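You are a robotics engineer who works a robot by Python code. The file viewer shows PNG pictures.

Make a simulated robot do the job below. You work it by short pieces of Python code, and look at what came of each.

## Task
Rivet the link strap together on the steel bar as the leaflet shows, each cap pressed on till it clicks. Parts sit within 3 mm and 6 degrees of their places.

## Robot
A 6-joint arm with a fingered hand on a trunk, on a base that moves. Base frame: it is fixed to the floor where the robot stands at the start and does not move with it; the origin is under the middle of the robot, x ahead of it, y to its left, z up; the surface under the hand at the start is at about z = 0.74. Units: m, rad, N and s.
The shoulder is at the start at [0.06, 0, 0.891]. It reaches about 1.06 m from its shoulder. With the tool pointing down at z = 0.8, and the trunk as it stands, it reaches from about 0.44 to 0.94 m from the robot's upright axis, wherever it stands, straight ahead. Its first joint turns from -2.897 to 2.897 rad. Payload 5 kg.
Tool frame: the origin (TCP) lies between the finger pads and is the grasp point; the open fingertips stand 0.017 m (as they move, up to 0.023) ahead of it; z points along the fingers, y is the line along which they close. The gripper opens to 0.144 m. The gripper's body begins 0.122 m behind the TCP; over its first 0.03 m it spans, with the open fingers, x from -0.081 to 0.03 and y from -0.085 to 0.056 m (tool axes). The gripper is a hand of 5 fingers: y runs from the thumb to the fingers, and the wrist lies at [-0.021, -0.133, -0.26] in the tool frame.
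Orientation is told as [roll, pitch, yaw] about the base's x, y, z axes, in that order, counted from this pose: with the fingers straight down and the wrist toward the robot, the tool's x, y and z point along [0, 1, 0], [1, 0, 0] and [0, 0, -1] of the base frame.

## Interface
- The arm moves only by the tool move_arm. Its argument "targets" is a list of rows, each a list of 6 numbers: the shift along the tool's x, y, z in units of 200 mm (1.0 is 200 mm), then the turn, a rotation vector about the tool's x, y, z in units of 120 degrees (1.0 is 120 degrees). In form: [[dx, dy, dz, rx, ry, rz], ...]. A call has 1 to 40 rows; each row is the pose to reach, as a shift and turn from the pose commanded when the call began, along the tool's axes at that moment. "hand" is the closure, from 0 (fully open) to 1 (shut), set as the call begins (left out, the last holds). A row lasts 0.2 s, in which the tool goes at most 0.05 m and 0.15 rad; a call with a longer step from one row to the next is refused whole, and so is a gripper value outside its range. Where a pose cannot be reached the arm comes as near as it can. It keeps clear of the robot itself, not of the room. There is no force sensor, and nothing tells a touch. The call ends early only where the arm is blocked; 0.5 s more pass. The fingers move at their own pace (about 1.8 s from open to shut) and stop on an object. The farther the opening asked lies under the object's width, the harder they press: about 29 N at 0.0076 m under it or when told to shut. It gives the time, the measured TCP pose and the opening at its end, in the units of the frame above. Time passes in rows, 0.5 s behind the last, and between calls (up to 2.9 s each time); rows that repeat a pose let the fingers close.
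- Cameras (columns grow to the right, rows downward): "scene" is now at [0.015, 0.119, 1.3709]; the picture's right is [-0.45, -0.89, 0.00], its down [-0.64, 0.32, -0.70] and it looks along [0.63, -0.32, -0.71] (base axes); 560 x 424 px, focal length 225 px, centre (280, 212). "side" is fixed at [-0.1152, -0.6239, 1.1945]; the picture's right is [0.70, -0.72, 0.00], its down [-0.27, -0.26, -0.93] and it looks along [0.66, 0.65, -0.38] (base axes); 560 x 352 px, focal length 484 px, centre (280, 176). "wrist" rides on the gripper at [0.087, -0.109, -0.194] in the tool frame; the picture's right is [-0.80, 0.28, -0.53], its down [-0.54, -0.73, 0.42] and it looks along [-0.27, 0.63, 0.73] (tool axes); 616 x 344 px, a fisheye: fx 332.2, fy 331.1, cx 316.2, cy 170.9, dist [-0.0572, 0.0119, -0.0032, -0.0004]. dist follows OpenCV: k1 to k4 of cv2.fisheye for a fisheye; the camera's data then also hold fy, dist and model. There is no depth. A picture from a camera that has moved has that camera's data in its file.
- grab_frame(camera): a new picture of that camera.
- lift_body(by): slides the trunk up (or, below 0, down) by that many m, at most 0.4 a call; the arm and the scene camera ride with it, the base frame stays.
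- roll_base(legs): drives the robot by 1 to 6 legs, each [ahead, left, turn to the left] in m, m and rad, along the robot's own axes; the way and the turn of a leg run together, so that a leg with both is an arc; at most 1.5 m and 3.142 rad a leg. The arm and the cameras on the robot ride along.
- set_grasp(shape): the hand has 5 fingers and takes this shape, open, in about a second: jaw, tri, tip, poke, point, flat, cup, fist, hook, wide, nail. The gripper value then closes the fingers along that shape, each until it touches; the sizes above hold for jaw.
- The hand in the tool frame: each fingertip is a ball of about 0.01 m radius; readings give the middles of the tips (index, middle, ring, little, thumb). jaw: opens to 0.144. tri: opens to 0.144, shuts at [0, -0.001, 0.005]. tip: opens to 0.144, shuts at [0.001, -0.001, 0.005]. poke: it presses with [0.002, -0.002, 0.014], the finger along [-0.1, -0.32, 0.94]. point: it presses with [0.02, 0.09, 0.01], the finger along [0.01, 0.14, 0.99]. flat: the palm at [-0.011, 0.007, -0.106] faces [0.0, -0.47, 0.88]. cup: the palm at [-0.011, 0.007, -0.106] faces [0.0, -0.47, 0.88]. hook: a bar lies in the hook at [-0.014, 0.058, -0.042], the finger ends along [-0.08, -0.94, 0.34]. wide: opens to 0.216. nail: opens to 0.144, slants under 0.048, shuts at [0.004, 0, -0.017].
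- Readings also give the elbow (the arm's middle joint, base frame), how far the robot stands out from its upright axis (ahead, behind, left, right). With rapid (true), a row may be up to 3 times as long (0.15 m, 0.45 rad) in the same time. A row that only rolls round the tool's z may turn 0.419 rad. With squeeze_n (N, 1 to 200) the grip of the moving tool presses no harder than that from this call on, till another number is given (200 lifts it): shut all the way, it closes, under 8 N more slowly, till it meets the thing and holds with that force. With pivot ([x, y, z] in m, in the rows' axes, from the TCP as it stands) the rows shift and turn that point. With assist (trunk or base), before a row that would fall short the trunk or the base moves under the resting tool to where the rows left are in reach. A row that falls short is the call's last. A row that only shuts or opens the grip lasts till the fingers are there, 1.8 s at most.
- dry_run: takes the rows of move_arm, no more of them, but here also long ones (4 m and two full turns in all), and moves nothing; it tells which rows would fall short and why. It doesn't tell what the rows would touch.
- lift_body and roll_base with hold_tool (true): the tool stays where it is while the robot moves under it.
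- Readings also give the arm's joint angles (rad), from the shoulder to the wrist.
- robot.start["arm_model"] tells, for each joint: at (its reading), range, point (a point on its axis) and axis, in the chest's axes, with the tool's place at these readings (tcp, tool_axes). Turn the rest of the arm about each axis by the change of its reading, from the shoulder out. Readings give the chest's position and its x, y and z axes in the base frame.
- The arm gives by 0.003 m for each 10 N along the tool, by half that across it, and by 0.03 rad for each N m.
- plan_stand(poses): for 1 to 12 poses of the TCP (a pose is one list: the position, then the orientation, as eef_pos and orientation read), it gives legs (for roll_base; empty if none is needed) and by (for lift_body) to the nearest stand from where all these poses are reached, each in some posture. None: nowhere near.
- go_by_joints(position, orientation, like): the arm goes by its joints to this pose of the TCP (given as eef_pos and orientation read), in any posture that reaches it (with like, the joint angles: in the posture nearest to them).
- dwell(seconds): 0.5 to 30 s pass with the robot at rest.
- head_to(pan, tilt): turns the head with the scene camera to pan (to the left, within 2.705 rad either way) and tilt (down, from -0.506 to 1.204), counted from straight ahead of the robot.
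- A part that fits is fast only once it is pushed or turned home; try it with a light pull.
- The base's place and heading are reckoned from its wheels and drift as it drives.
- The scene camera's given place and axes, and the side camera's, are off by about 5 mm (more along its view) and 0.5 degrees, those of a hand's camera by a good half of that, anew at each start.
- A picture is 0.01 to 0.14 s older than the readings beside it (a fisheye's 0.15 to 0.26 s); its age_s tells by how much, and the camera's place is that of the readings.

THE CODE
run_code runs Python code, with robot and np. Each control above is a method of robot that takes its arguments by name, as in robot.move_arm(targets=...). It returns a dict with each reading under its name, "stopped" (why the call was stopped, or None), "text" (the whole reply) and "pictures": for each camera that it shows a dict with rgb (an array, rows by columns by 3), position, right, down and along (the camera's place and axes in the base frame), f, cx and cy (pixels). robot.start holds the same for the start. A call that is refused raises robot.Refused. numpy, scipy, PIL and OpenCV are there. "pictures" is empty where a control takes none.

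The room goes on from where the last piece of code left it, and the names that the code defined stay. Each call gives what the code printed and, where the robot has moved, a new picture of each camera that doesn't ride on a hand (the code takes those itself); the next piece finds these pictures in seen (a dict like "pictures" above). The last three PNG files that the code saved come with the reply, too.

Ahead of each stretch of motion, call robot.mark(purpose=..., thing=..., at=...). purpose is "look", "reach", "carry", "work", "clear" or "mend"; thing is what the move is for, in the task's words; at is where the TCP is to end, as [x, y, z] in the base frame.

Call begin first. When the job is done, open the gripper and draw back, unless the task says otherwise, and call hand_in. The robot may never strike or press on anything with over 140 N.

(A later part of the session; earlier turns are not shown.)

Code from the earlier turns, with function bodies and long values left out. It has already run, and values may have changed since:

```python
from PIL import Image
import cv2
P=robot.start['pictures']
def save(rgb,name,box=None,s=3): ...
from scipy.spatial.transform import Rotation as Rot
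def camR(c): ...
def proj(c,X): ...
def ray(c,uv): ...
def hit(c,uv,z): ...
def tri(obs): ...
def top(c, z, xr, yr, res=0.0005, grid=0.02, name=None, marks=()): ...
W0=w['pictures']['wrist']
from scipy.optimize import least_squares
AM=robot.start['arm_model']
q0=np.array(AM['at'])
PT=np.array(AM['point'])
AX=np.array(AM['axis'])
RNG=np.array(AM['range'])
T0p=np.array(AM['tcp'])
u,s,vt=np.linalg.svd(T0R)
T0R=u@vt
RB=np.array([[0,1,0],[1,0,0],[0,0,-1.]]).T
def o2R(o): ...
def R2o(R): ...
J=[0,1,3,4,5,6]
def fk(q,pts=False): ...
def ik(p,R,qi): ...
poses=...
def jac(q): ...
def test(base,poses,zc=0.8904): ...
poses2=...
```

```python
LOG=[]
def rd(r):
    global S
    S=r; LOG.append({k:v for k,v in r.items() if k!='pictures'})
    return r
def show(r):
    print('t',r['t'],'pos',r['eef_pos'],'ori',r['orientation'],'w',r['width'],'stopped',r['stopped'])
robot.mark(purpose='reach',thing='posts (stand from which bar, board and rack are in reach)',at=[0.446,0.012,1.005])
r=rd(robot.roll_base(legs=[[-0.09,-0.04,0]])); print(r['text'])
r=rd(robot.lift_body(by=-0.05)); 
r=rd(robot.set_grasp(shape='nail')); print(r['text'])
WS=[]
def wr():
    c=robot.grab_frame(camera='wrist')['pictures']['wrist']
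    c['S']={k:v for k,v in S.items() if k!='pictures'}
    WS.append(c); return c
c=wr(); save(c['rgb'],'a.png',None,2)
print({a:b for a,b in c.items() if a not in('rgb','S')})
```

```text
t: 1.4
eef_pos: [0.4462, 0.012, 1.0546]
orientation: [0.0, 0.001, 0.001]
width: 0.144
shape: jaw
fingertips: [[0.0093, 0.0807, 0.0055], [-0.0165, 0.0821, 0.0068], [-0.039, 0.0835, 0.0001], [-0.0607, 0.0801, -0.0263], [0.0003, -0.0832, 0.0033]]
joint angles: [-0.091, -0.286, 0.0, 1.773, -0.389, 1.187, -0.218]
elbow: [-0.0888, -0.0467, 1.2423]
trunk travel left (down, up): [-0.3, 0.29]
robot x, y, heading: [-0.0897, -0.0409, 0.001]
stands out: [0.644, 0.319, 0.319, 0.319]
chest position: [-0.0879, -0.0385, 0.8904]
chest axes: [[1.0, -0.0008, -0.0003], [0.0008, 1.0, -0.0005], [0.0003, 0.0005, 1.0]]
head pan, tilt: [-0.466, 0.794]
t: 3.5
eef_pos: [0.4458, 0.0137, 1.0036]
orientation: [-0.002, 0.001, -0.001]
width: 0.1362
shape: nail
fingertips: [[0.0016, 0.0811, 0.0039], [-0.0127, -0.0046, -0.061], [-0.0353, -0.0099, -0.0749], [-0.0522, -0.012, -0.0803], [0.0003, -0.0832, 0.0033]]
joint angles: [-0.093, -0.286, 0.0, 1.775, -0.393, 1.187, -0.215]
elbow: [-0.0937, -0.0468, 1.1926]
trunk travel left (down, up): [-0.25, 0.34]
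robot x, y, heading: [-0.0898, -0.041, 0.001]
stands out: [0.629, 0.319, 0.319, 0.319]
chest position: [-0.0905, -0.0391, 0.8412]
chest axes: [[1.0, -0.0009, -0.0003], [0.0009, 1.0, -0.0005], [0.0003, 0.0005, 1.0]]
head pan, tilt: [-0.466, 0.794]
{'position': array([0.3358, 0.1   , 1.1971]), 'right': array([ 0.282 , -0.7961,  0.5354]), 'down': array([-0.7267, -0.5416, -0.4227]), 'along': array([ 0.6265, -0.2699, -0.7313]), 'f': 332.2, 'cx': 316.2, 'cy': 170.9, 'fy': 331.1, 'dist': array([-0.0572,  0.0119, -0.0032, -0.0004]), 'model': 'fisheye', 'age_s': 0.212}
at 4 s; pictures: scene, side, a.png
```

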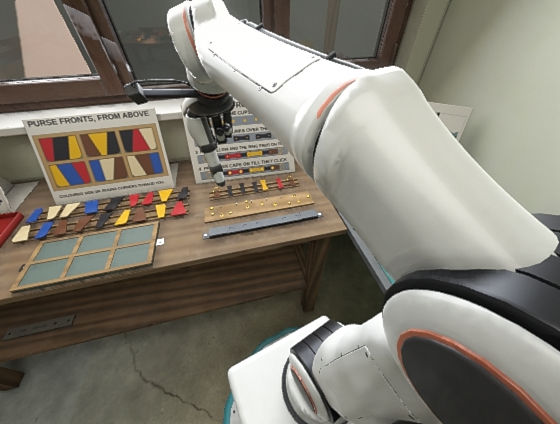

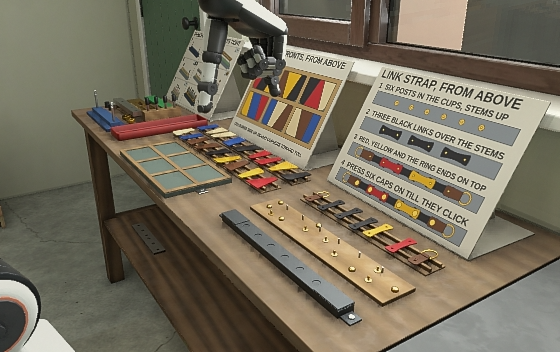

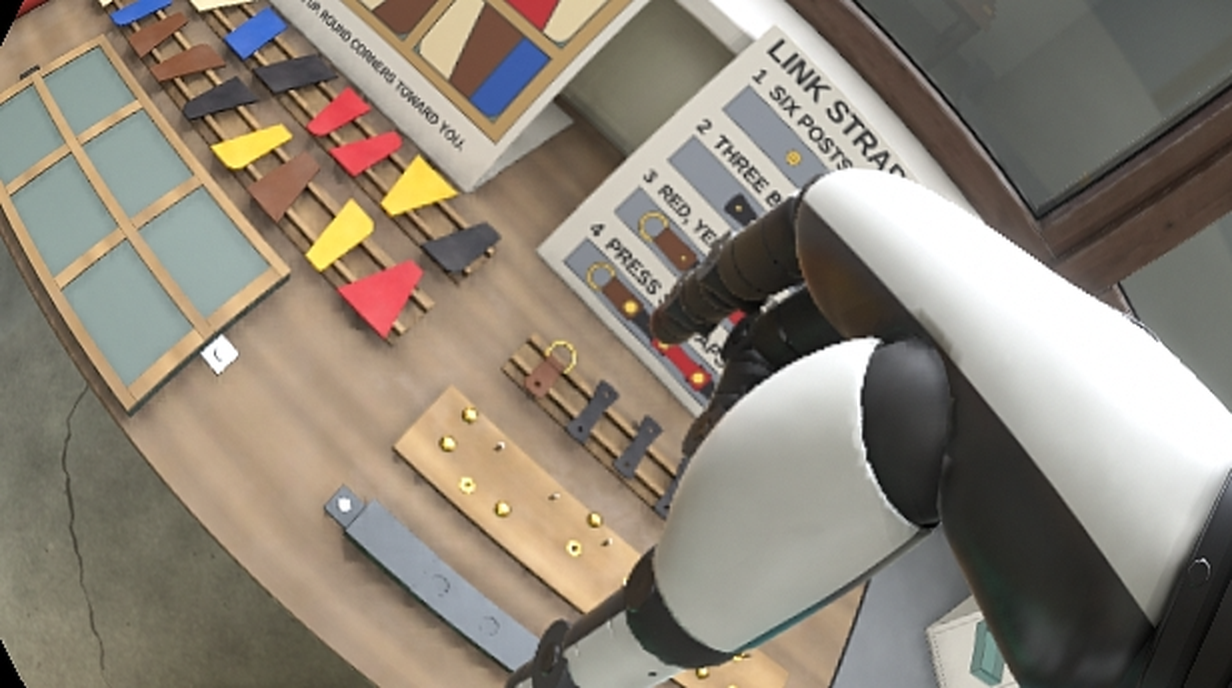

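```python
CP=np.array([0.446,0.0128,1.0042]); CR=o2R([-0.001,0.001,0.0])
YB=np.radians(-12.0)
def Ry(yaw): return o2R([0,0,yaw])
def rows_of(poses):
    rows=[]
    for p,R in poses:
        rows.append(list(CR.T@(np.asarray(p)-CP)/0.2)+list(Rot.from_matrix(CR.T@R).as_rotvec()/np.radians(120)))
    return [[float(x) for x in r] for r in rows]
def send(poses,hand=None,sq=None):
    global CP,CR
    kw={}
    if hand is not None: kw['hand']=float(hand)
    if sq is not None: kw['squeeze_n']=sq
    r=rd(robot.move_arm(targets=rows_of(poses),**kw))
    CP=np.array(poses[-1][0],float); CR=poses[-1][1]
    r['CP']=CP.copy(); r['CR']=CR.copy(); LOG[-1]['CP']=CP.copy(); LOG[-1]['CR']=CR.copy()
    print('t',r['t'],'cmd',np.round(CP,4),'meas-cmd mm',np.round((np.array(r['eef_pos'])-CP)*1000,1),'ori',r['orientation'],'cmd',np.round(R2o(CR),3),'w',r['width'],'STOP' if r['stopped'] else '',r['stopped'] or '')
    return r
def line(p0,R0,p1,R1,step=0.035,astep=0.13,ease=True):
    p0=np.asarray(p0,float);p1=np.asarray(p1,float)
    rv=Rot.from_matrix(R0.T@R1).as_rotvec()
    n=max(np.linalg.norm(p1-p0)/step,np.linalg.norm(rv)/astep)
    n=int(np.ceil(n*(1.25 if ease else 1)-1e-6)); n=max(n,1)
    out=[]
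    for i in range(1,n+1):
        s=i/n
        if ease: s=0.5*s+0.5*(3*s*s-2*s**3)
        out.append((p0+(p1-p0)*s,R0@Rot.from_rotvec(rv*s).as_matrix()))
    return out
def goto(p,yaw=None,hand=None,sq=None,step=0.035):
    R=CR if yaw is None else Ry(yaw)
    return send(line(CP,CR,p,R,step),hand,sq)
robot.mark(purpose='reach',thing='post 1',at=[0.513,0.016,0.745])
r=goto([0.46,-0.005,0.89],YB,hand=0.84)
print(r['fingertips'])
c=wr(); save(c['rgb'],'a.png',None,2)
```

```text
t 5.5 cmd [ 0.46  -0.005  0.89 ] meas-cmd mm [ 2.  -0.  -0.5] ori [-0.003, -0.001, -0.206] cmd [ 0.     0.    -0.209] w 0.0425  
[[0.0035, 0.0247, -0.0162], [-0.0122, -0.0052, -0.0667], [-0.0348, -0.0094, -0.0786], [-0.0522, -0.0117, -0.0875], [0.0021, -0.036, -0.0116]]
at 6 s; pictures: scene, side, a.png
```

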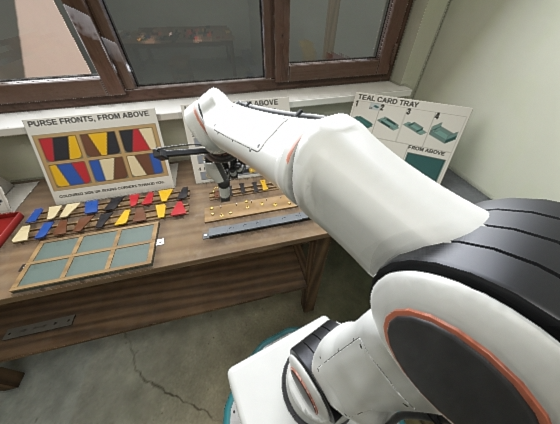

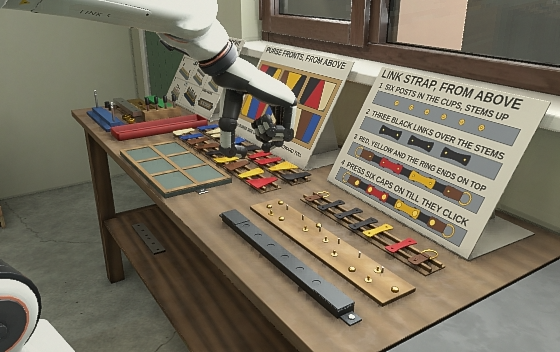

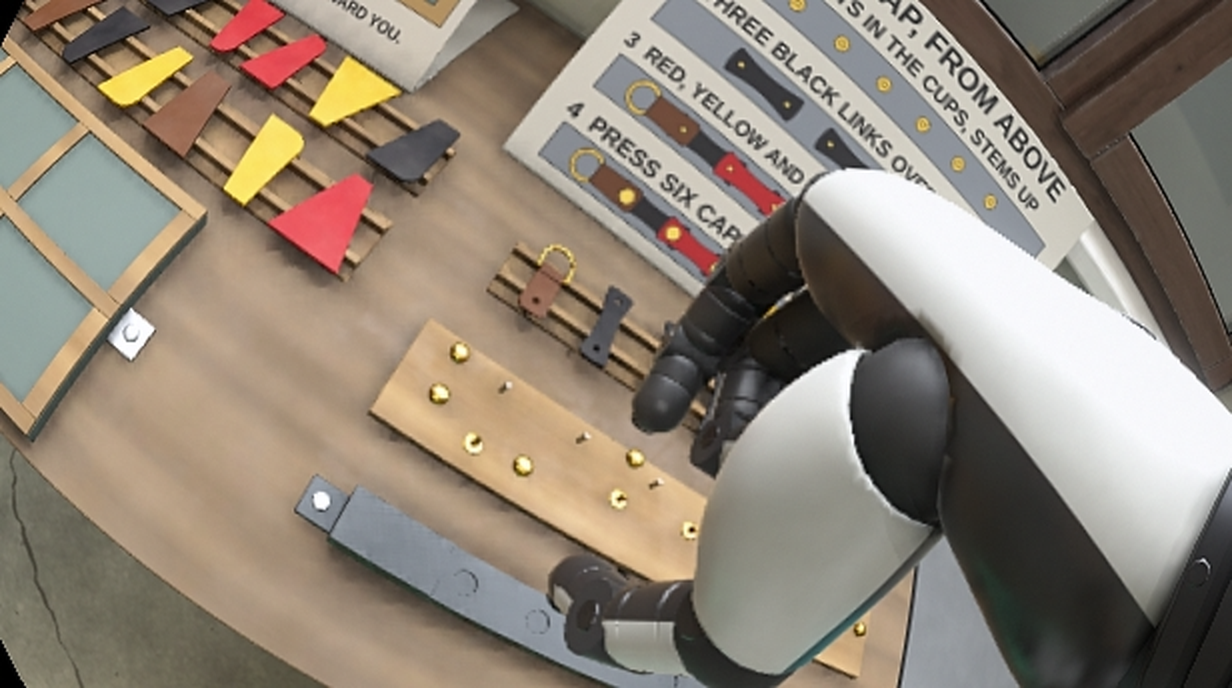

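```python
g=robot.grab_frame(camera='wrist'); print(g['text'],g['taken'])
c2=g['pictures']['wrist']
print({a:b for a,b in c.items() if a not in('rgb','S')})
print({a:b for a,b in c2.items() if a not in('rgb','S')})
c2['S']=c['S']; WS[-1]=c2
save(c2['rgb'],'a.png',(130,130,430,344),4.5)
save(seen['side']['rgb'],'b.png',(180,40,340,180),7)
```

```text
taken 
{'position': array([0.3721, 0.1029, 1.0844]), 'right': array([ 0.1154, -0.836 ,  0.5365]), 'down': array([-0.8214, -0.384 , -0.4218]), 'along': array([ 0.5586, -0.392 , -0.731 ]), 'f': 332.2, 'cx': 316.2, 'cy': 170.9, 'fy': 331.1, 'dist': array([-0.0572,  0.0119, -0.0032, -0.0004]), 'model': 'fisheye', 'age_s': 0.207}
{'position': array([0.372 , 0.103 , 1.0843]), 'right': array([ 0.1155, -0.8356,  0.5371]), 'down': array([-0.8212, -0.3845, -0.4217]), 'along': array([ 0.5589, -0.3924, -0.7305]), 'f': 332.2, 'cx': 316.2, 'cy': 170.9, 'fy': 331.1, 'dist': array([-0.0572,  0.0119, -0.0032, -0.0004]), 'model': 'fisheye', 'age_s': 0.228}
at 6 s; pictures: a.png, b.png
```

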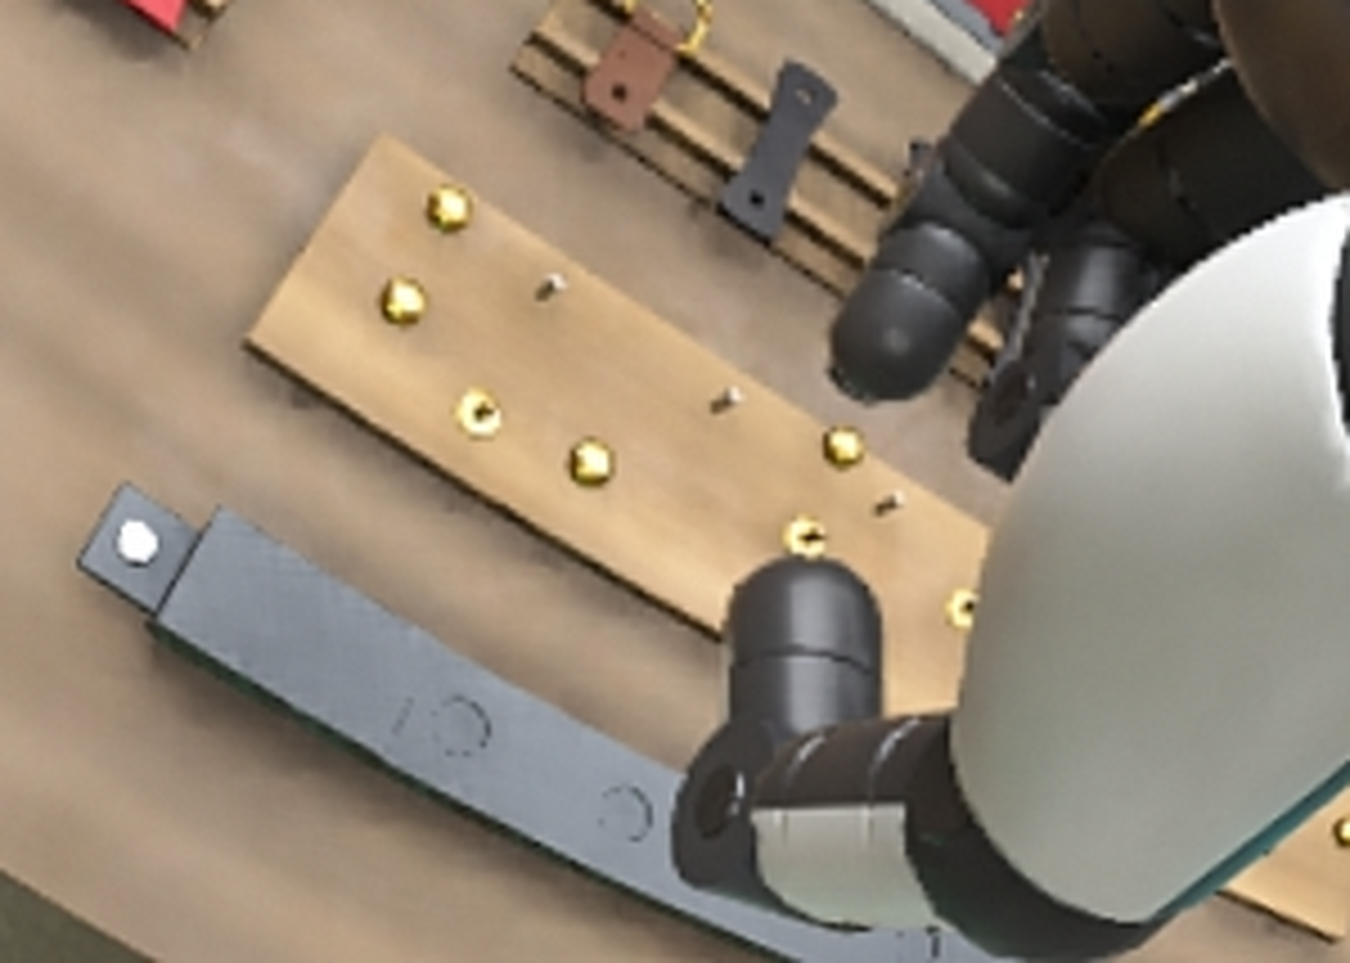

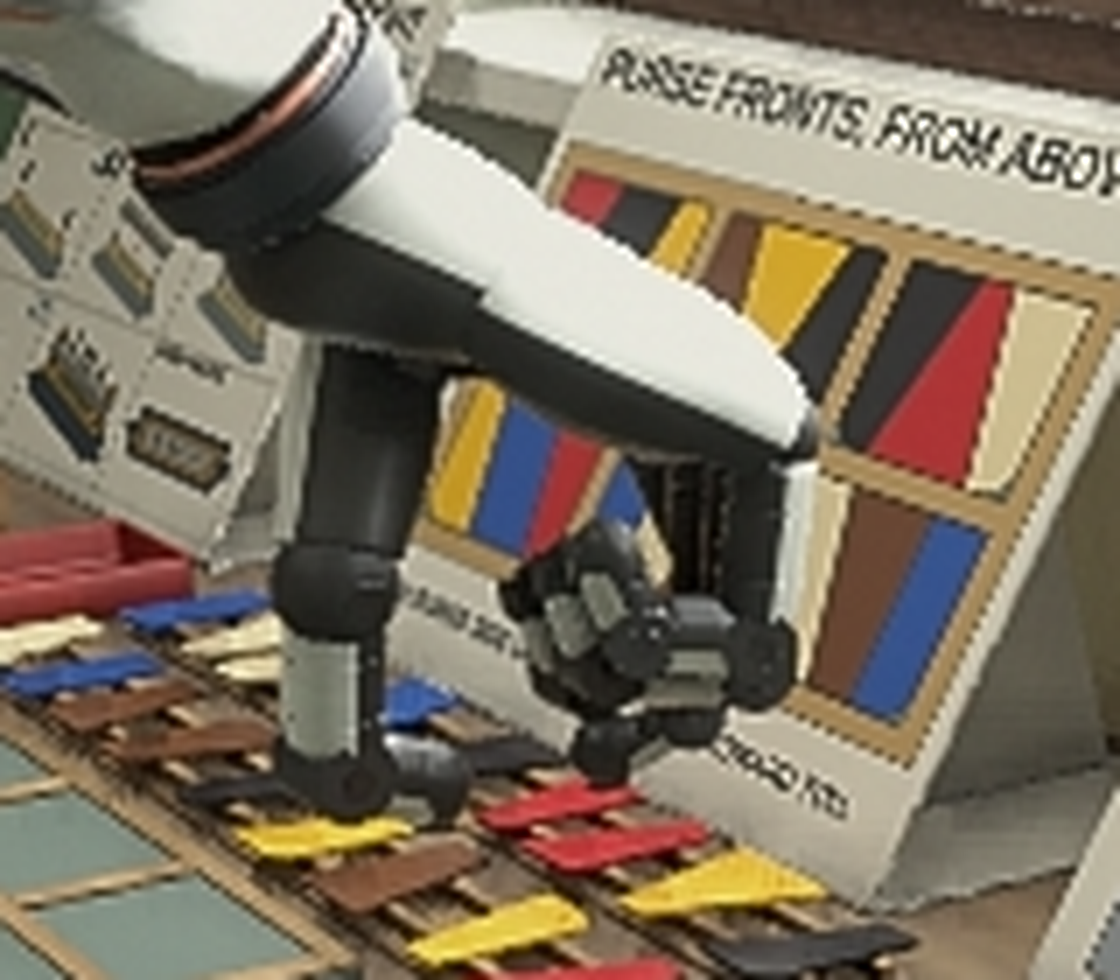

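```python
# nominal hand-eye from readings
for c in WS:
    Rt=o2R(c['S']['orientation']); 
    print(Rt.T@(c['position']-c['S']['eef_pos']), np.round(camR(c)@Rt,4).tolist())
Rt=o2R(robot.start['orientation']); print(Rt.T@(W0['position']-robot.start['eef_pos']), np.round(camR(W0)@Rt,4).tolist())
top(WS[0],0.748,(0.33,0.72),(-0.2,0.2),0.0004,name='a.png')
top(WS[1],0.748,(0.33,0.72),(-0.2,0.2),0.0004,name='b.png')
```

```text
[ 0.08580301 -0.11027969 -0.19356181] [[-0.7969, 0.2822, -0.5341], [-0.5415, -0.7257, 0.4245], [-0.2678, 0.6275, 0.7312]]
[ 0.08672228 -0.10999325 -0.19517114] [[-0.7959, 0.2845, -0.5344], [-0.5431, -0.7256, 0.4226], [-0.2676, 0.6266, 0.732]]
[ 0.08730966 -0.10980569 -0.19289029] [[-0.7962, 0.2842, -0.5341], [-0.543, -0.7251, 0.4236], [-0.2669, 0.6273, 0.7316]]
at 6 s; pictures: a.png, b.png
```

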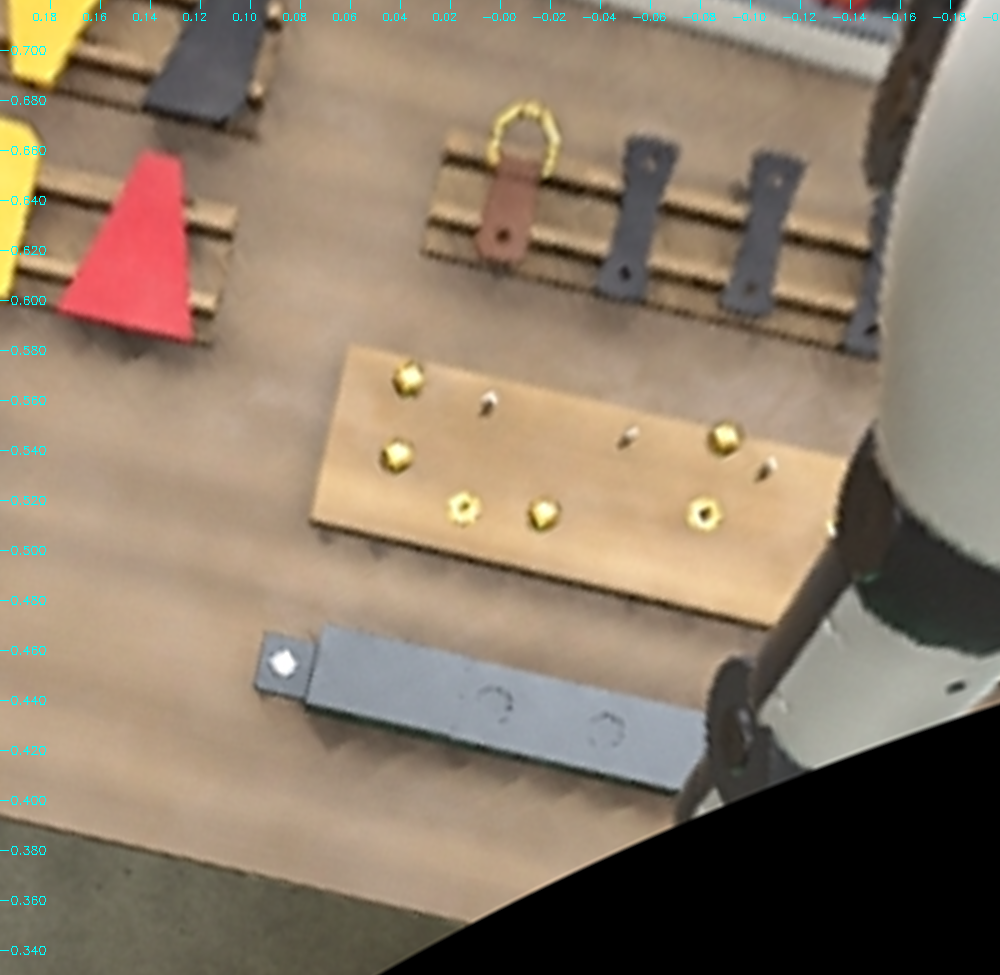

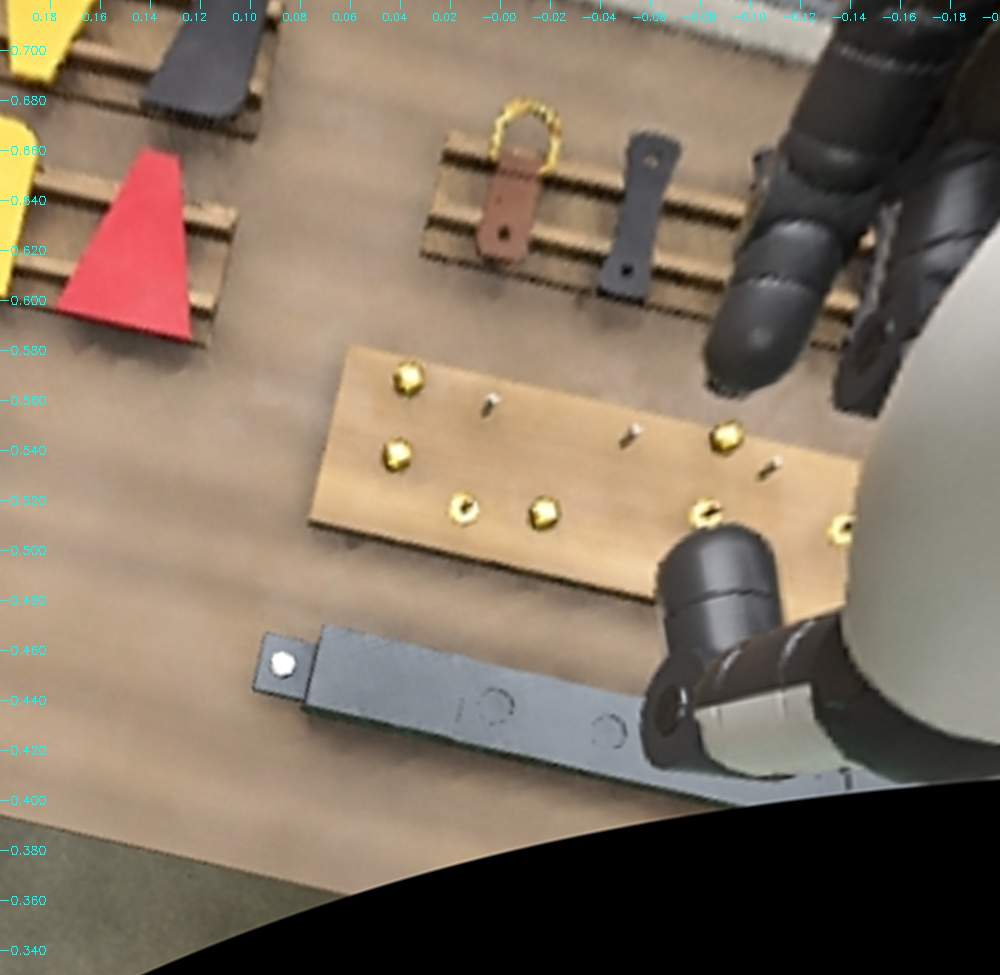

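```python
r=goto([0.514,0.012,0.79],YB)
print(r['fingertips'])
c=wr(); save(c['rgb'],'a.png',None,2)
Rt=o2R(c['S']['orientation']); print(Rt.T@(c['position']-c['S']['eef_pos']), np.round(camR(c)@Rt,4).tolist())
for c,(p,R) in zip(WS[1:],[(l['CP'],l['CR']) for l in LOG if 'CP' in l]):
    print(R.T@(c['position']-p), np.round(camR(c)@R,4).tolist())
top(c,0.748,(0.33,0.72),(-0.2,0.2),0.0004,name='b.png')
```

```text
t 8.1 cmd [0.514 0.012 0.79 ] meas-cmd mm [ 1.2  0.6 -0.8] ori [-0.004, -0.001, -0.206] cmd [ 0.     0.    -0.209] w 0.0224  
[[0.0033, 0.0219, -0.0154], [-0.0117, -0.0066, -0.0673], [-0.0348, -0.0094, -0.0786], [-0.0513, -0.0113, -0.0878], [0.0027, -0.0232, -0.0178]]
[ 0.08603236 -0.1089707  -0.19365475] [[-0.7965, 0.2835, -0.5341], [-0.5426, -0.7247, 0.4247], [-0.2667, 0.6281, 0.731]]
[ 0.08734371 -0.10853145 -0.1943    ] [[-0.7933, 0.2867, -0.5371], [-0.5469, -0.7233, 0.4217], [-0.2676, 0.6283, 0.7305]]
[ 0.08726669 -0.10841285 -0.1924    ] [[-0.7934, 0.2856, -0.5375], [-0.5468, -0.7224, 0.4232], [-0.2674, 0.6297, 0.7293]]
at 8 s; pictures: scene, side, a.png, b.png
```

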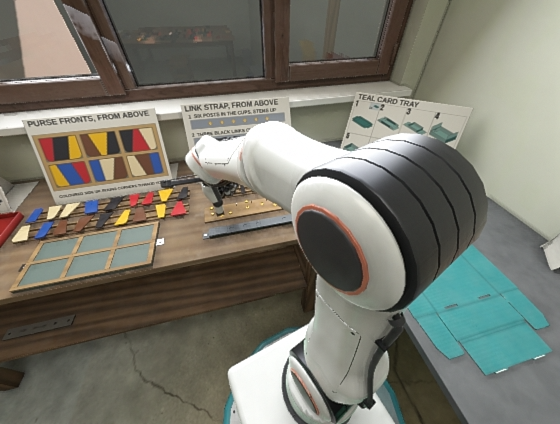

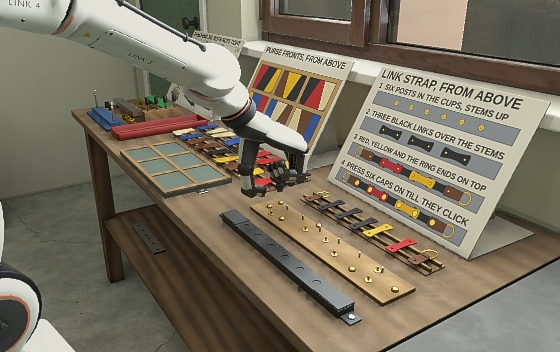

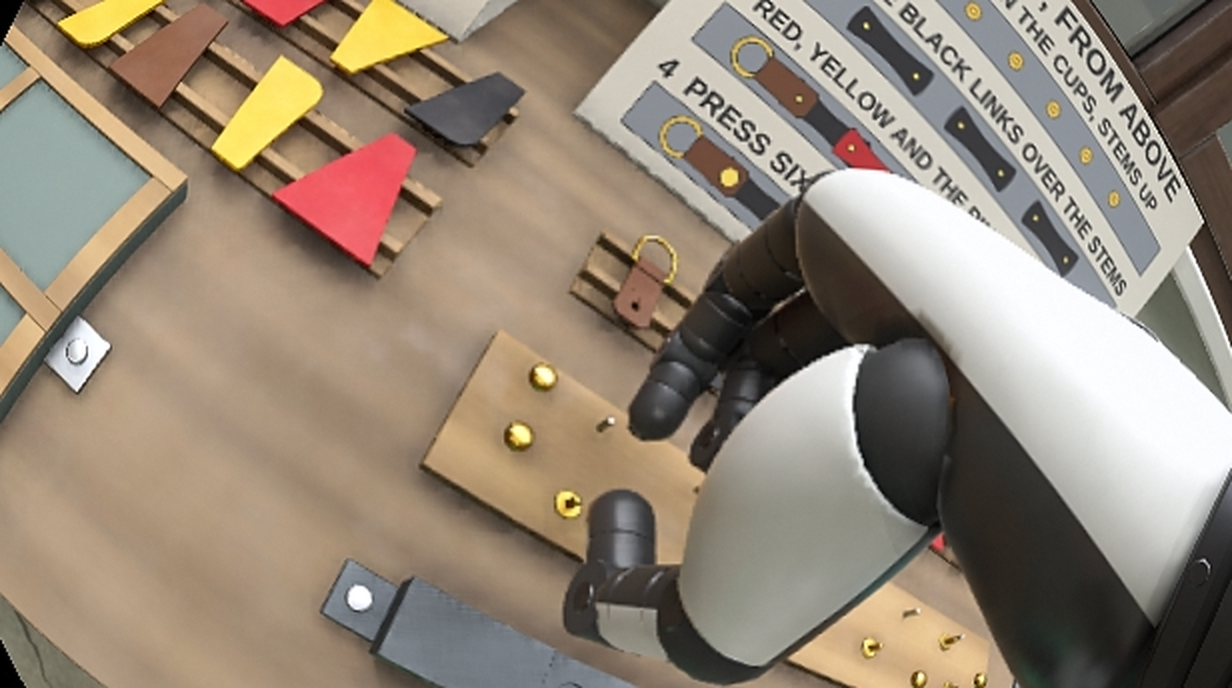

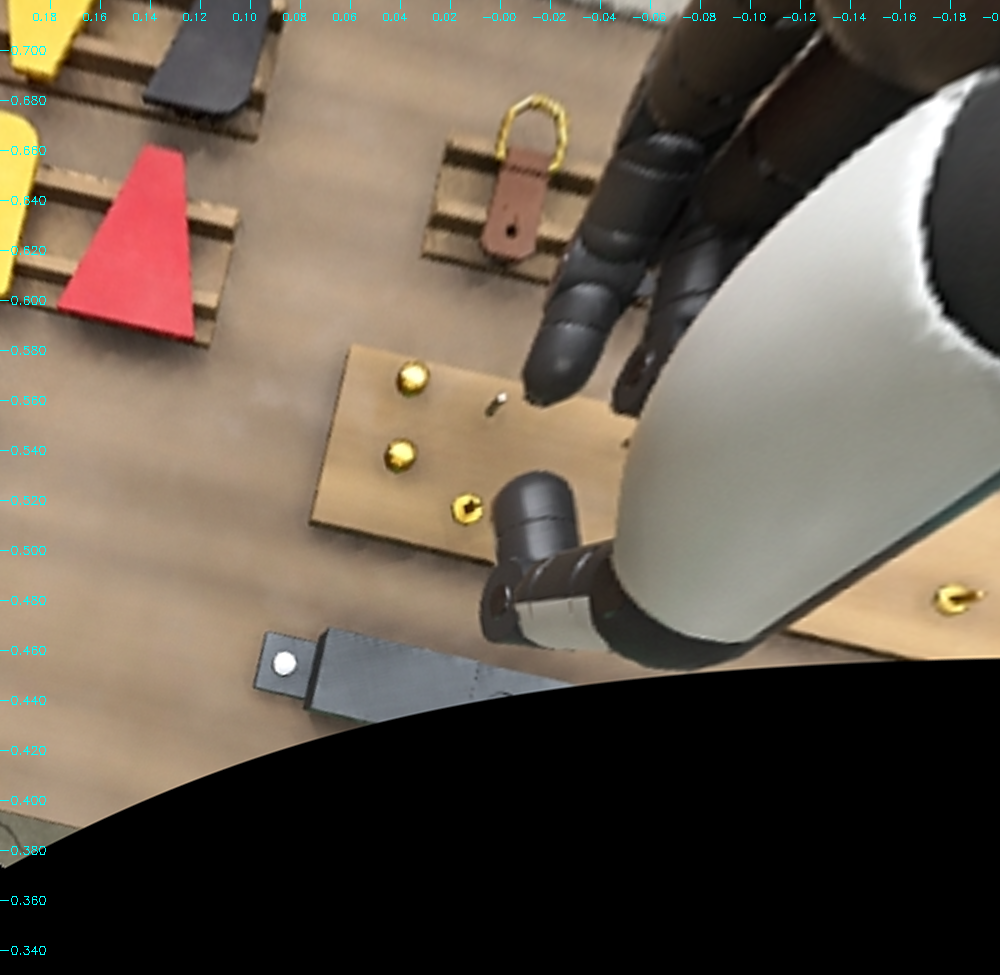

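```python
from scipy.sparse import lil_matrix
from scipy import ndimage as ndi
def rays(c,uv):
    uv=np.asarray(uv,float); sh=uv.shape[:-1]; uv=uv.reshape(-1,2)
    if c.get('model')=='fisheye':
        x=(uv[:,0]-c['cx'])/c['f']; y=(uv[:,1]-c['cy'])/c['fy']; td=np.maximum(np.hypot(x,y),1e-9); th=td.copy(); k=c['dist']
        for i in range(15): th=td/(1+k[0]*th**2+k[1]*th**4+k[2]*th**6+k[3]*th**8)
        d=np.stack([x/td*np.sin(th),y/td*np.sin(th),np.cos(th)],1)
    else:
        d=np.stack([(uv[:,0]-c['cx'])/c['f'],(uv[:,1]-c['cy'])/c['f'],np.ones(len(uv))],1); d/=np.linalg.norm(d,axis=1)[:,None]
    return (d@camR(c)).reshape(sh+(3,))
def hitp(c,uv,p0,n):
    d=rays(c,uv); t=((p0-c['position'])@n)/(d@n); return c['position']+d*t[...,None]
HM=np.zeros((344,616),np.uint8)
cv2.fillPoly(HM,[np.array([(245,344),(262,295),(290,240),(305,200),(315,150),(350,115),(395,82),(440,80),(520,120),(616,170),(616,344),(440,344),(470,275),(390,344)])],1)
cv2.fillPoly(HM,[np.array([(380,344),(470,265),(480,344)])],1)
def gray(c):
    if 'g' not in c: c['g']=cv2.cvtColor(c['rgb'],cv2.COLOR_RGB2GRAY).astype(np.float32); c['rf']=c['rgb'].astype(np.float32)
    return c['g']
# leaflet plane from corners
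LA,_=tri([(WS[0],(269,125)),(WS[1],(252,73.5)),(WS[2],(288,57))]); print(LA,_)
LB,_=tri([(WS[0],(397,79)),(WS[1],(398.5,2))]); print(LB,_)
LC,_=tri([(WS[1],(495,101)),(WS[2],(557,100))]); print(LC,_)
LD,_=tri([(WS[0],(315,154)),(WS[1],(313.5,98)),(WS[2],(364.5,88))]); print(LD,_)
```

```text
[0.75380672 0.05195744 0.74138505] [array([-0.07,  0.26]), array([0.55, 0.21]), array([-0.63, -0.68])]
[ 0.829074   -0.0700862   0.94333445] [array([-0.19, -0.29]), array([0.25, 0.3 ])]
[ 0.76460347 -0.28465207  0.9450149 ] [array([0.05, 0.52]), array([-0.05, -0.58])]
[ 0.72959561 -0.04143496  0.77516015] [array([-0.06, -0.5 ]), array([-0.05,  0.34]), array([0.26, 0.31])]
at 8 s; pictures: none, as the robot has not moved
```

```python
LN=np.cross(LB-LD,LC-LD); LN/=np.linalg.norm(LN); LN*=np.sign(LN[2]); print(LN)
UP=np.array([0,0,1.])
# nominal hand-eye (given camera pose -> tool pose)
def upd_nom():
    global HEp,HER
    ps=[];Rs=[]
    for c in WS:
        Rt=o2R(c['S']['orientation']); ps.append(Rt.T@(c['position']-c['S']['eef_pos'])); Rs.append(Rt.T@camR(c).T)
    HEp=np.mean(ps,0); HER=Rot.from_matrix(np.array(Rs)).mean().as_matrix()
W0['S']={k:v for k,v in robot.start.items() if k not in('pictures','arm_model')}
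WS.append(W0); upd_nom(); WS.pop()
print(HEp)
def tool(c):
    R=camR(c).T@HER.T; return c['position']-R@HEp,R
HE=np.zeros(6)
def cor(c,he=None,dv=None):
    he=HE if he is None else he
    R=camR(c); d=dict(c)
    p=c['position']+R.T@he[:3]; R2=Rot.from_rotvec(he[3:]).as_matrix()@R
    if dv is None: dv=c.get('dv')
    if dv is not None:
        p=p+dv[:3]; R2=R2@Rot.from_rotvec(dv[3:]).as_matrix().T
    d['position']=p; d['right'],d['down'],d['along']=R2
    return d
def match(ca,uva,X,n,cb,h=7,s=4,mask=HM):
    # template from ca warped into cb's pixels round the predicted spot
    u0=proj(cb,X)
    if not(h+s+1<u0[0]<cb['rgb'].shape[1]-h-s-2 and h+s+1<u0[1]<cb['rgb'].shape[0]-h-s-2): return None
    ui=np.round(u0).astype(int)
    if mask is not None and mask[ui[1]-h:ui[1]+h+1,ui[0]-h:ui[0]+h+1].any(): return None
    gx,gy=np.meshgrid(np.arange(-h,h+1),np.arange(-h,h+1)); G=np.stack([gx,gy],-1)
    Xa=hitp(ca,np.array(uva),X,n); u0=proj(cb,Xa)
    m=proj(ca,hitp(cb,u0+G,Xa,n)).astype(np.float32)
    if m[...,0].min()<0 or m[...,1].min()<0 or m[...,0].max()>ca['rgb'].shape[1]-1 or m[...,1].max()>ca['rgb'].shape[0]-1: return None
    T=cv2.remap(ca['rf'],m[...,0],m[...,1],cv2.INTER_CUBIC)
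    ui=np.round(u0).astype(int)
    I=cb['rf'][ui[1]-h-s:ui[1]+h+s+1,ui[0]-h-s:ui[0]+h+s+1]
    if I.shape[:2]!=(2*(h+s)+1,)*2: return None
    N=cv2.matchTemplate(I,T,cv2.TM_CCOEFF_NORMED); _,mx,_,loc=cv2.minMaxLoc(N)
    if mx<0.8 or min(loc)==0 or max(loc)==2*s: return None
    u=ui+np.array(loc)-s+0.0
    Ts=cv2.GaussianBlur(T,(0,0),0.7); Ts=Ts-Ts.mean((0,1))
    for it in range(8):
        g=(u+G).astype(np.float32); W=cv2.GaussianBlur(cv2.remap(cb['rf'],g[...,0],g[...,1],cv2.INTER_CUBIC),(0,0),0.7); W=W-W.mean((0,1))
        dy,dx=np.gradient(W,axis=(0,1))
        A=np.stack([dx[1:-1,1:-1].ravel(),dy[1:-1,1:-1].ravel(),-Ts[1:-1,1:-1].ravel()],1)
        x=np.linalg.lstsq(A,-W[1:-1,1:-1].ravel(),rcond=None)[0]; u=u+np.clip(x[:2],-.5,.5)
        if np.abs(x[:2]).max()<0.01: break
    return u,mx
LM=[]
def detect(vi,zone=None):
    c=cor(VW[vi]); gray(VW[vi]); c=cor(VW[vi])
    m=(1-cv2.dilate(HM,np.ones((19,19),np.uint8))).astype(np.uint8); m[:10]=0;m[-10:]=0;m[:,:20]=0;m[:,-20:]=0
    for l in LM:
        if vi in l['o']: cv2.circle(m,tuple(int(x) for x in l['o'][vi]),7,0,-1)
    pts=cv2.goodFeaturesToTrack(c['g'],250,0.01,8,mask=m,blockSize=5)
    if pts is None: return
    for u in pts[:,0]:
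        X=hit(c,u,0.748); n=UP
        Xl=hitp(c,u,LD,LN)
        if Xl[2]>0.748 and (Xl-c['position'])@ray(c,u)>0:
            sL=(Xl-LA)@np.array([np.sin(-YB)*-1,-np.cos(YB),0])
            if not(0.005<sL<0.39 and Xl[2]<0.98): continue
            X=Xl;n=LN
        elif not(0.3<X[0]<0.76 and -0.36<X[1]<0.45) or (X[1]>0.09 and X[0]>0.74): continue
        LM.append(dict(X=X,n=n,ref=vi,o={vi:u.astype(float)}))
def track(vi):
    gray(VW[vi]); cb=cor(VW[vi]); CC={}
    for l in LM:
        if vi in l['o'] or l.get('dead'): continue
        if l['ref'] not in CC: CC[l['ref']]=cor(VW[l['ref']])
        m=match(CC[l['ref']],l['o'][l['ref']],l['X'],l['n'],cb)
        if m: l['o'][vi]=m[0]
VW=[W0]+WS
for v in VW: gray(v)
for vi in (3,2):
    detect(vi)
    for k in range(len(VW)): track(k)
def BA(sp=0.0003,sr=0.0007,minobs=3,verbose=True):
    global HE
    L=[l for l in LM if len(l['o'])>=minobs]; nv=len(VW)
    ob=[[(i,l['o'][v]) for i,l in enumerate(L) if v in l['o']] for v in range(nv)]
    ob=[(np.array([a for a,b in o],int),np.array([b for a,b in o]).reshape(-1,2)) for o in ob]
    sig=np.tile(np.r_[[sp]*3,[sr]*3],(nv,1)); sig[0]=[.005,.005,.002,.001,.001,.005]
    hs=np.r_[[.003]*3,[.005]*3]
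    x=np.r_[HE,np.concatenate([v.get('dv',np.zeros(6)) for v in VW]),np.concatenate([l['X'] for l in L])]
    n0=6+6*nv
    for it in range(8):
        X=x[n0:].reshape(-1,3); N=len(x); H=np.zeros((N,N)); g=np.zeros(N); allr=[]
        pr=np.r_[hs,sig.ravel()]; H[np.arange(n0),np.arange(n0)]+=1/pr**2; g[:n0]+=x[:n0]/pr**2
        for v in range(nv):
            ii,uv=ob[v]
            if len(ii)==0: allr.append(np.zeros((0,2))); continue
            y=np.r_[x[:6],x[6+6*v:12+6*v]]
            f=lambda y,X:proj(cor(VW[v],y[:6],y[6:]),X)
            u=f(y,X[ii]); r=u-uv; allr.append(r)
            Jc=np.stack([(f(y+1e-6*e,X[ii])-u)/1e-6 for e in np.eye(12)],-1)
            Jx=np.stack([(f(y,X[ii]+1e-6*e)-u)/1e-6 for e in np.eye(3)],-1)
            w=1/0.2**2/(1+(r**2).sum(1)/0.3**2)
            ci=np.r_[np.arange(6),np.arange(6+6*v,12+6*v)]
            for k,i in enumerate(ii):
                idx=np.r_[ci,n0+3*i+np.arange(3)]; Jk=np.c_[Jc[k],Jx[k]]
                H[np.ix_(idx,idx)]+=w[k]*Jk.T@Jk; g[idx]+=w[k]*Jk.T@r[k]
        H[np.arange(n0,N),np.arange(n0,N)]+=1/0.05**2
        x=x-np.linalg.solve(H,g)
    HE=x[:6]; C=np.linalg.inv(H)
    for v in range(nv): VW[v]['dv']=x[6+6*v:12+6*v]
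    for i,l in enumerate(L): l['X']=x[n0+3*i:n0+3*i+3]; l['sd']=np.sqrt(np.diag(C)[n0+3*i:n0+3*i+3])
    print('HE',np.round(HE*1000,2),'sd',np.round(np.sqrt(np.diag(C)[:6])*1000,2),len(L))
    if verbose:
        for v in range(nv): print(v,len(ob[v][0]),np.round(VW[v]['dv']*1000,2),'med',np.round(np.median(np.abs(allr[v])),3) if len(allr[v]) else '')
BA()
```

```text
[-0.81445854  0.24882521  0.52415961]
[ 0.08646682 -0.10976233 -0.1938195 ]
HE [-0.2  -0.95  0.42  1.79 -1.89  0.36] sd [2.12 2.09 2.2  2.83 2.3  4.23] 161
0 133 [ 1.93 -1.2   0.37  0.33 -0.11 -1.8 ] med 0.114
1 155 [-0.03  0.05  0.03 -0.01  0.21  0.46] med 0.086
2 160 [-0.   -0.2  -0.13 -0.21 -0.51 -0.39] med 0.057
3 134 [ 0.03  0.15  0.09 -0.02  0.4  -0.06] med 0.062
at 8 s; pictures: none, as the robot has not moved
```

```python
for l in sorted(LM,key=lambda l:l['X'][0]):
    if 'sd' in l and l['n'][2]==1 and l['X'][1]<0.11: print(np.round(l['X']*1000,1),np.round(l['sd']*1000,1),list(l['o']))
def overlay(c,box,s,items,name):
    im=np.array(Image.fromarray(c['rgb']).crop(box).resize((int((box[2]-box[0])*s),int((box[3]-box[1])*s)),Image.BICUBIC))
    for pts,col in items:
        uv=proj(c,np.atleast_2d(pts)); q=((uv+0.5-np.array(box[:2]))*s-0.5)
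        if len(q)==1: cv2.drawMarker(im,tuple(int(round(a)) for a in q[0]),col,cv2.MARKER_CROSS,9,1)
        else: cv2.polylines(im,[np.round(q*16).astype(np.int32)],False,col,1,cv2.LINE_AA,4)
    if name: Image.fromarray(im).save(name)
    return im
def circ(X,r,n=UP):
    n=np.asarray(n,float);n=n/np.linalg.norm(n); a=np.cross(n,[1,0.1,0]); a/=np.linalg.norm(a); b=np.cross(n,a); t=np.linspace(0,2*np.pi,41)
    return np.asarray(X)+r*(np.outer(np.cos(t),a)+np.outer(np.sin(t),b))
def ball(c,X,r): return circ(X,r,X-c['position'])
v=VW[3]; cc=cor(v); tp,tR=tool(v); tp=tp+v['dv'][:3]
ft=np.array(v['S']['fingertips'])
overlay(cc,(250,170,390,320),7,[(ball(cc,tp+tR@ft[0],0.01),(0,255,0)),(ball(cc,tp+tR@ft[4],0.01),(0,255,0))],'a.png');
print(tp,R2o(tR))
```

```text
[447.   97.1 745.8] [2.  2.  2.9] [3, 0, 2]
[448.9  79.9 747.1] [2.  2.  2.8] [2, 0, 1, 3]
[452.3  88.1 747.7] [2.  2.  2.8] [3, 0, 1, 2]
[454.8  82.7 748.3] [2.  2.  2.7] [3, 0, 1, 2]
[455.4  96.3 748.1] [2.  2.  2.8] [3, 0, 1, 2]
[457.8  89.4 748.5] [2.  2.  2.8] [3, 0, 1, 2]
[467.1  70.2 751.4] [2.1 2.1 4.2] [3, 0, 2]
[467.8  92.2 746.6] [2. 2. 3.] [3, 0, 2]
[494.2   2.  750.5] [3.9 3.4 9.5] [2, 0, 1]
[502.7  40.4 751.4] [ 4.3  2.7 10.2] [2, 0, 1]
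[511.4 -16.1 751.9] [2.1 2.  2.9] [2, 0, 1]
[512.8  76.5 751.3] [2.  2.  2.8] [3, 0, 1, 2]
[522.   74.1 751.7] [2.1 2.  2.9] [3, 0, 1, 2]
[536.8  37.8 752.1] [2.  2.  2.6] [3, 0, 1, 2]
[566.2  32.9 752.6] [2.1 2.  2.6] [3, 0, 1, 2]
[569.5  39.2 752.5] [2.1 2.  2.6] [3, 0, 1, 2]
[576.3  63.2 752.4] [2.2 2.  2.9] [3, 0, 1, 2]
[620.4  31.  748.2] [2.2 2.  2.8] [3, 0, 1, 2]
[620.5  22.7 751.1] [2.3 2.1 2.9] [3, 1, 2]
[620.9 -11.4 753.1] [2.2 2.  2.8] [2, 0, 1]
[ 6.226e+02 -2.000e-01  7.544e+02] [2.3 2.  2.8] [2, 0, 1]
[623.9 106.6 752.5] [2.1 2.1 2.6] [3, 0, 1, 2]
[628.   28.9 751.7] [2.3 2.1 2.8] [3, 1, 2]
[640.3  12.  755.8] [2.9 2.2 3.5] [2, 1, 3]
[644.3  22.9 751.3] [2.4 2.1 2.9] [2, 0, 1, 3]
[657.4  22.5 751.5] [2.3 2.1 2.7] [3, 0, 1, 2]
[662.7 107.8 747.7] [2.4 2.1 3. ] [2, 0, 1, 3]
[667.1  98.1 746.7] [2.9 2.1 3.3] [3, 0, 1, 2]
[675.3  96.3 752.5] [2.5 2.1 2.9] [3, 1, 2]
[693.   94.9 752. ] [2.2 2.2 2.6] [2, 0, 1, 3]
[713.6  90.5 754. ] [2.3 2.2 2.6] [3, 0, 1, 2]
[727.6  89.2 756.4] [2.3 2.2 2.6] [3, 0, 1, 2]
[0.51613021 0.01225186 0.78918378] [-0.00355069 -0.00183199 -0.20560733]
at 8 s; pictures: a.png
```

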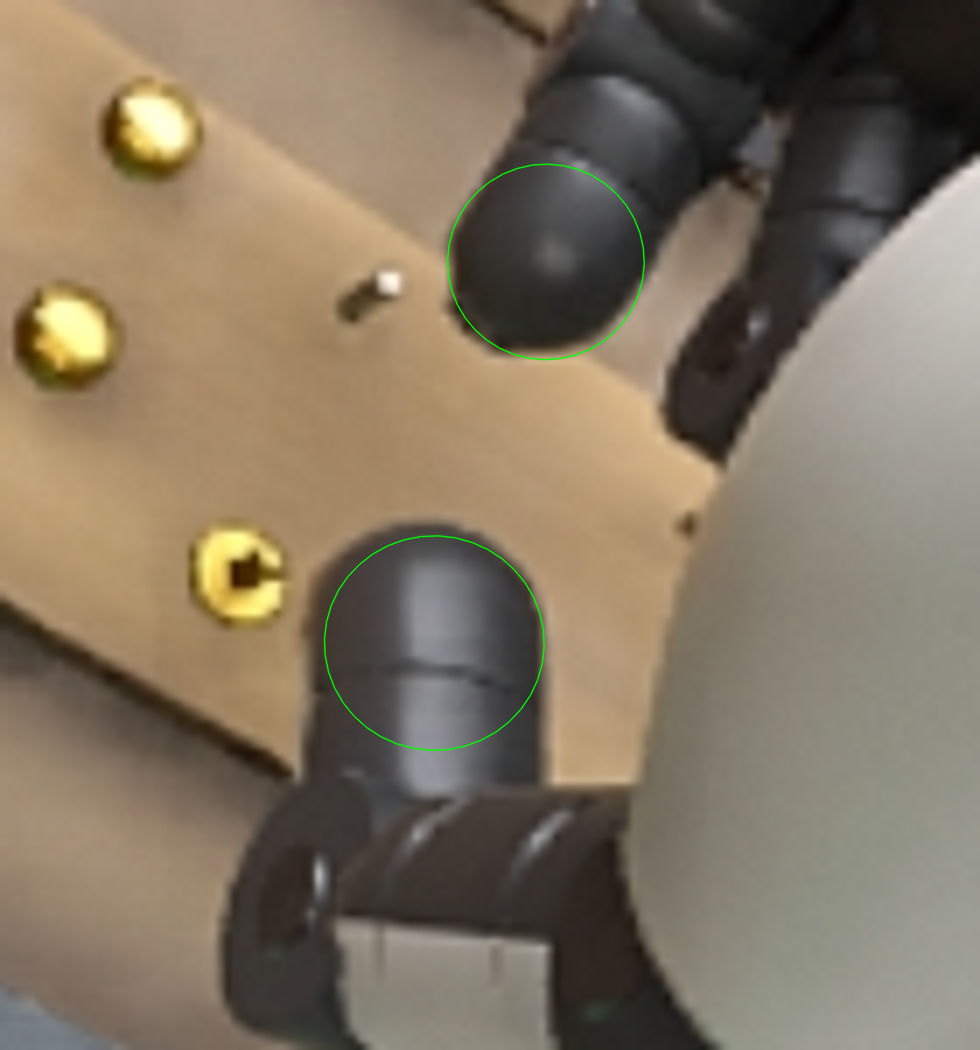

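```python
def patch(c,X,half=0.012,res=0.00008,circs=(),ticks=True):
    n=int(round(half/res)); a=np.arange(n,-n-1,-1)*res
    Y,XX=np.meshgrid(X[1]+a,X[0]+a)
    uv=proj(c,np.stack([XX,Y,np.full_like(Y,X[2])],-1)).astype(np.float32)
    im=np.ascontiguousarray(cv2.remap(c['rgb'],uv[...,0],uv[...,1],cv2.INTER_CUBIC))
    for r in circs:
        for t in np.linspace(0,2*np.pi,24,endpoint=False):
            cv2.circle(im,(int(round(n+r/res*np.cos(t))),int(round(n+r/res*np.sin(t)))),1,(255,0,255),-1)
    if ticks:
        cv2.drawMarker(im,(n,n),(0,255,255),cv2.MARKER_CROSS,7,1)
        for k in range(-int(half*1000),int(half*1000)+1):
            q=int(round(n+k*0.001/res)); L=10 if k%5==0 else 4
            cv2.line(im,(q,0),(q,L),(0,255,255),1); cv2.line(im,(0,q),(L,q),(0,255,255),1)
    return im
def sheet(rows,name):
    Image.fromarray(np.vstack([np.hstack(r) for r in rows])).save(name)
CV=[cor(v) for v in VW]
ZB=0.7515
p1=hit(CV[3],(250+238/7-.5,170+577/7-.5),ZB+0.001); print(p1)
cu1=hit(CV[2],(130+462/4.5-.5,130+725/4.5-.5),0.758); cu2=hit(CV[2],(130+625/4.5-.5,130+812/4.5-.5),0.758); print(cu1,cu2)
sheet([[patch(c,p1,circs=[0.0055]) for c in CV],[patch(c,cu1,circs=[0.0065]) for c in CV],[patch(c,cu2,circs=[0.0065]) for c in CV]],'a.png')
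d=tR.T@ray(CV[3],(291,298)); o=tR.T@(CV[3]['position']-tp)
print('thumb hub',o+d*(0.013-o[0])/d[0])
```

```text
[0.51513808 0.01522506 0.7525    ]
[0.43693437 0.00411144 0.758     ] [ 0.42664071 -0.03939904  0.758     ]
thumb hub [ 0.013      -0.0557453  -0.02968783]
at 8 s; pictures: a.png
```

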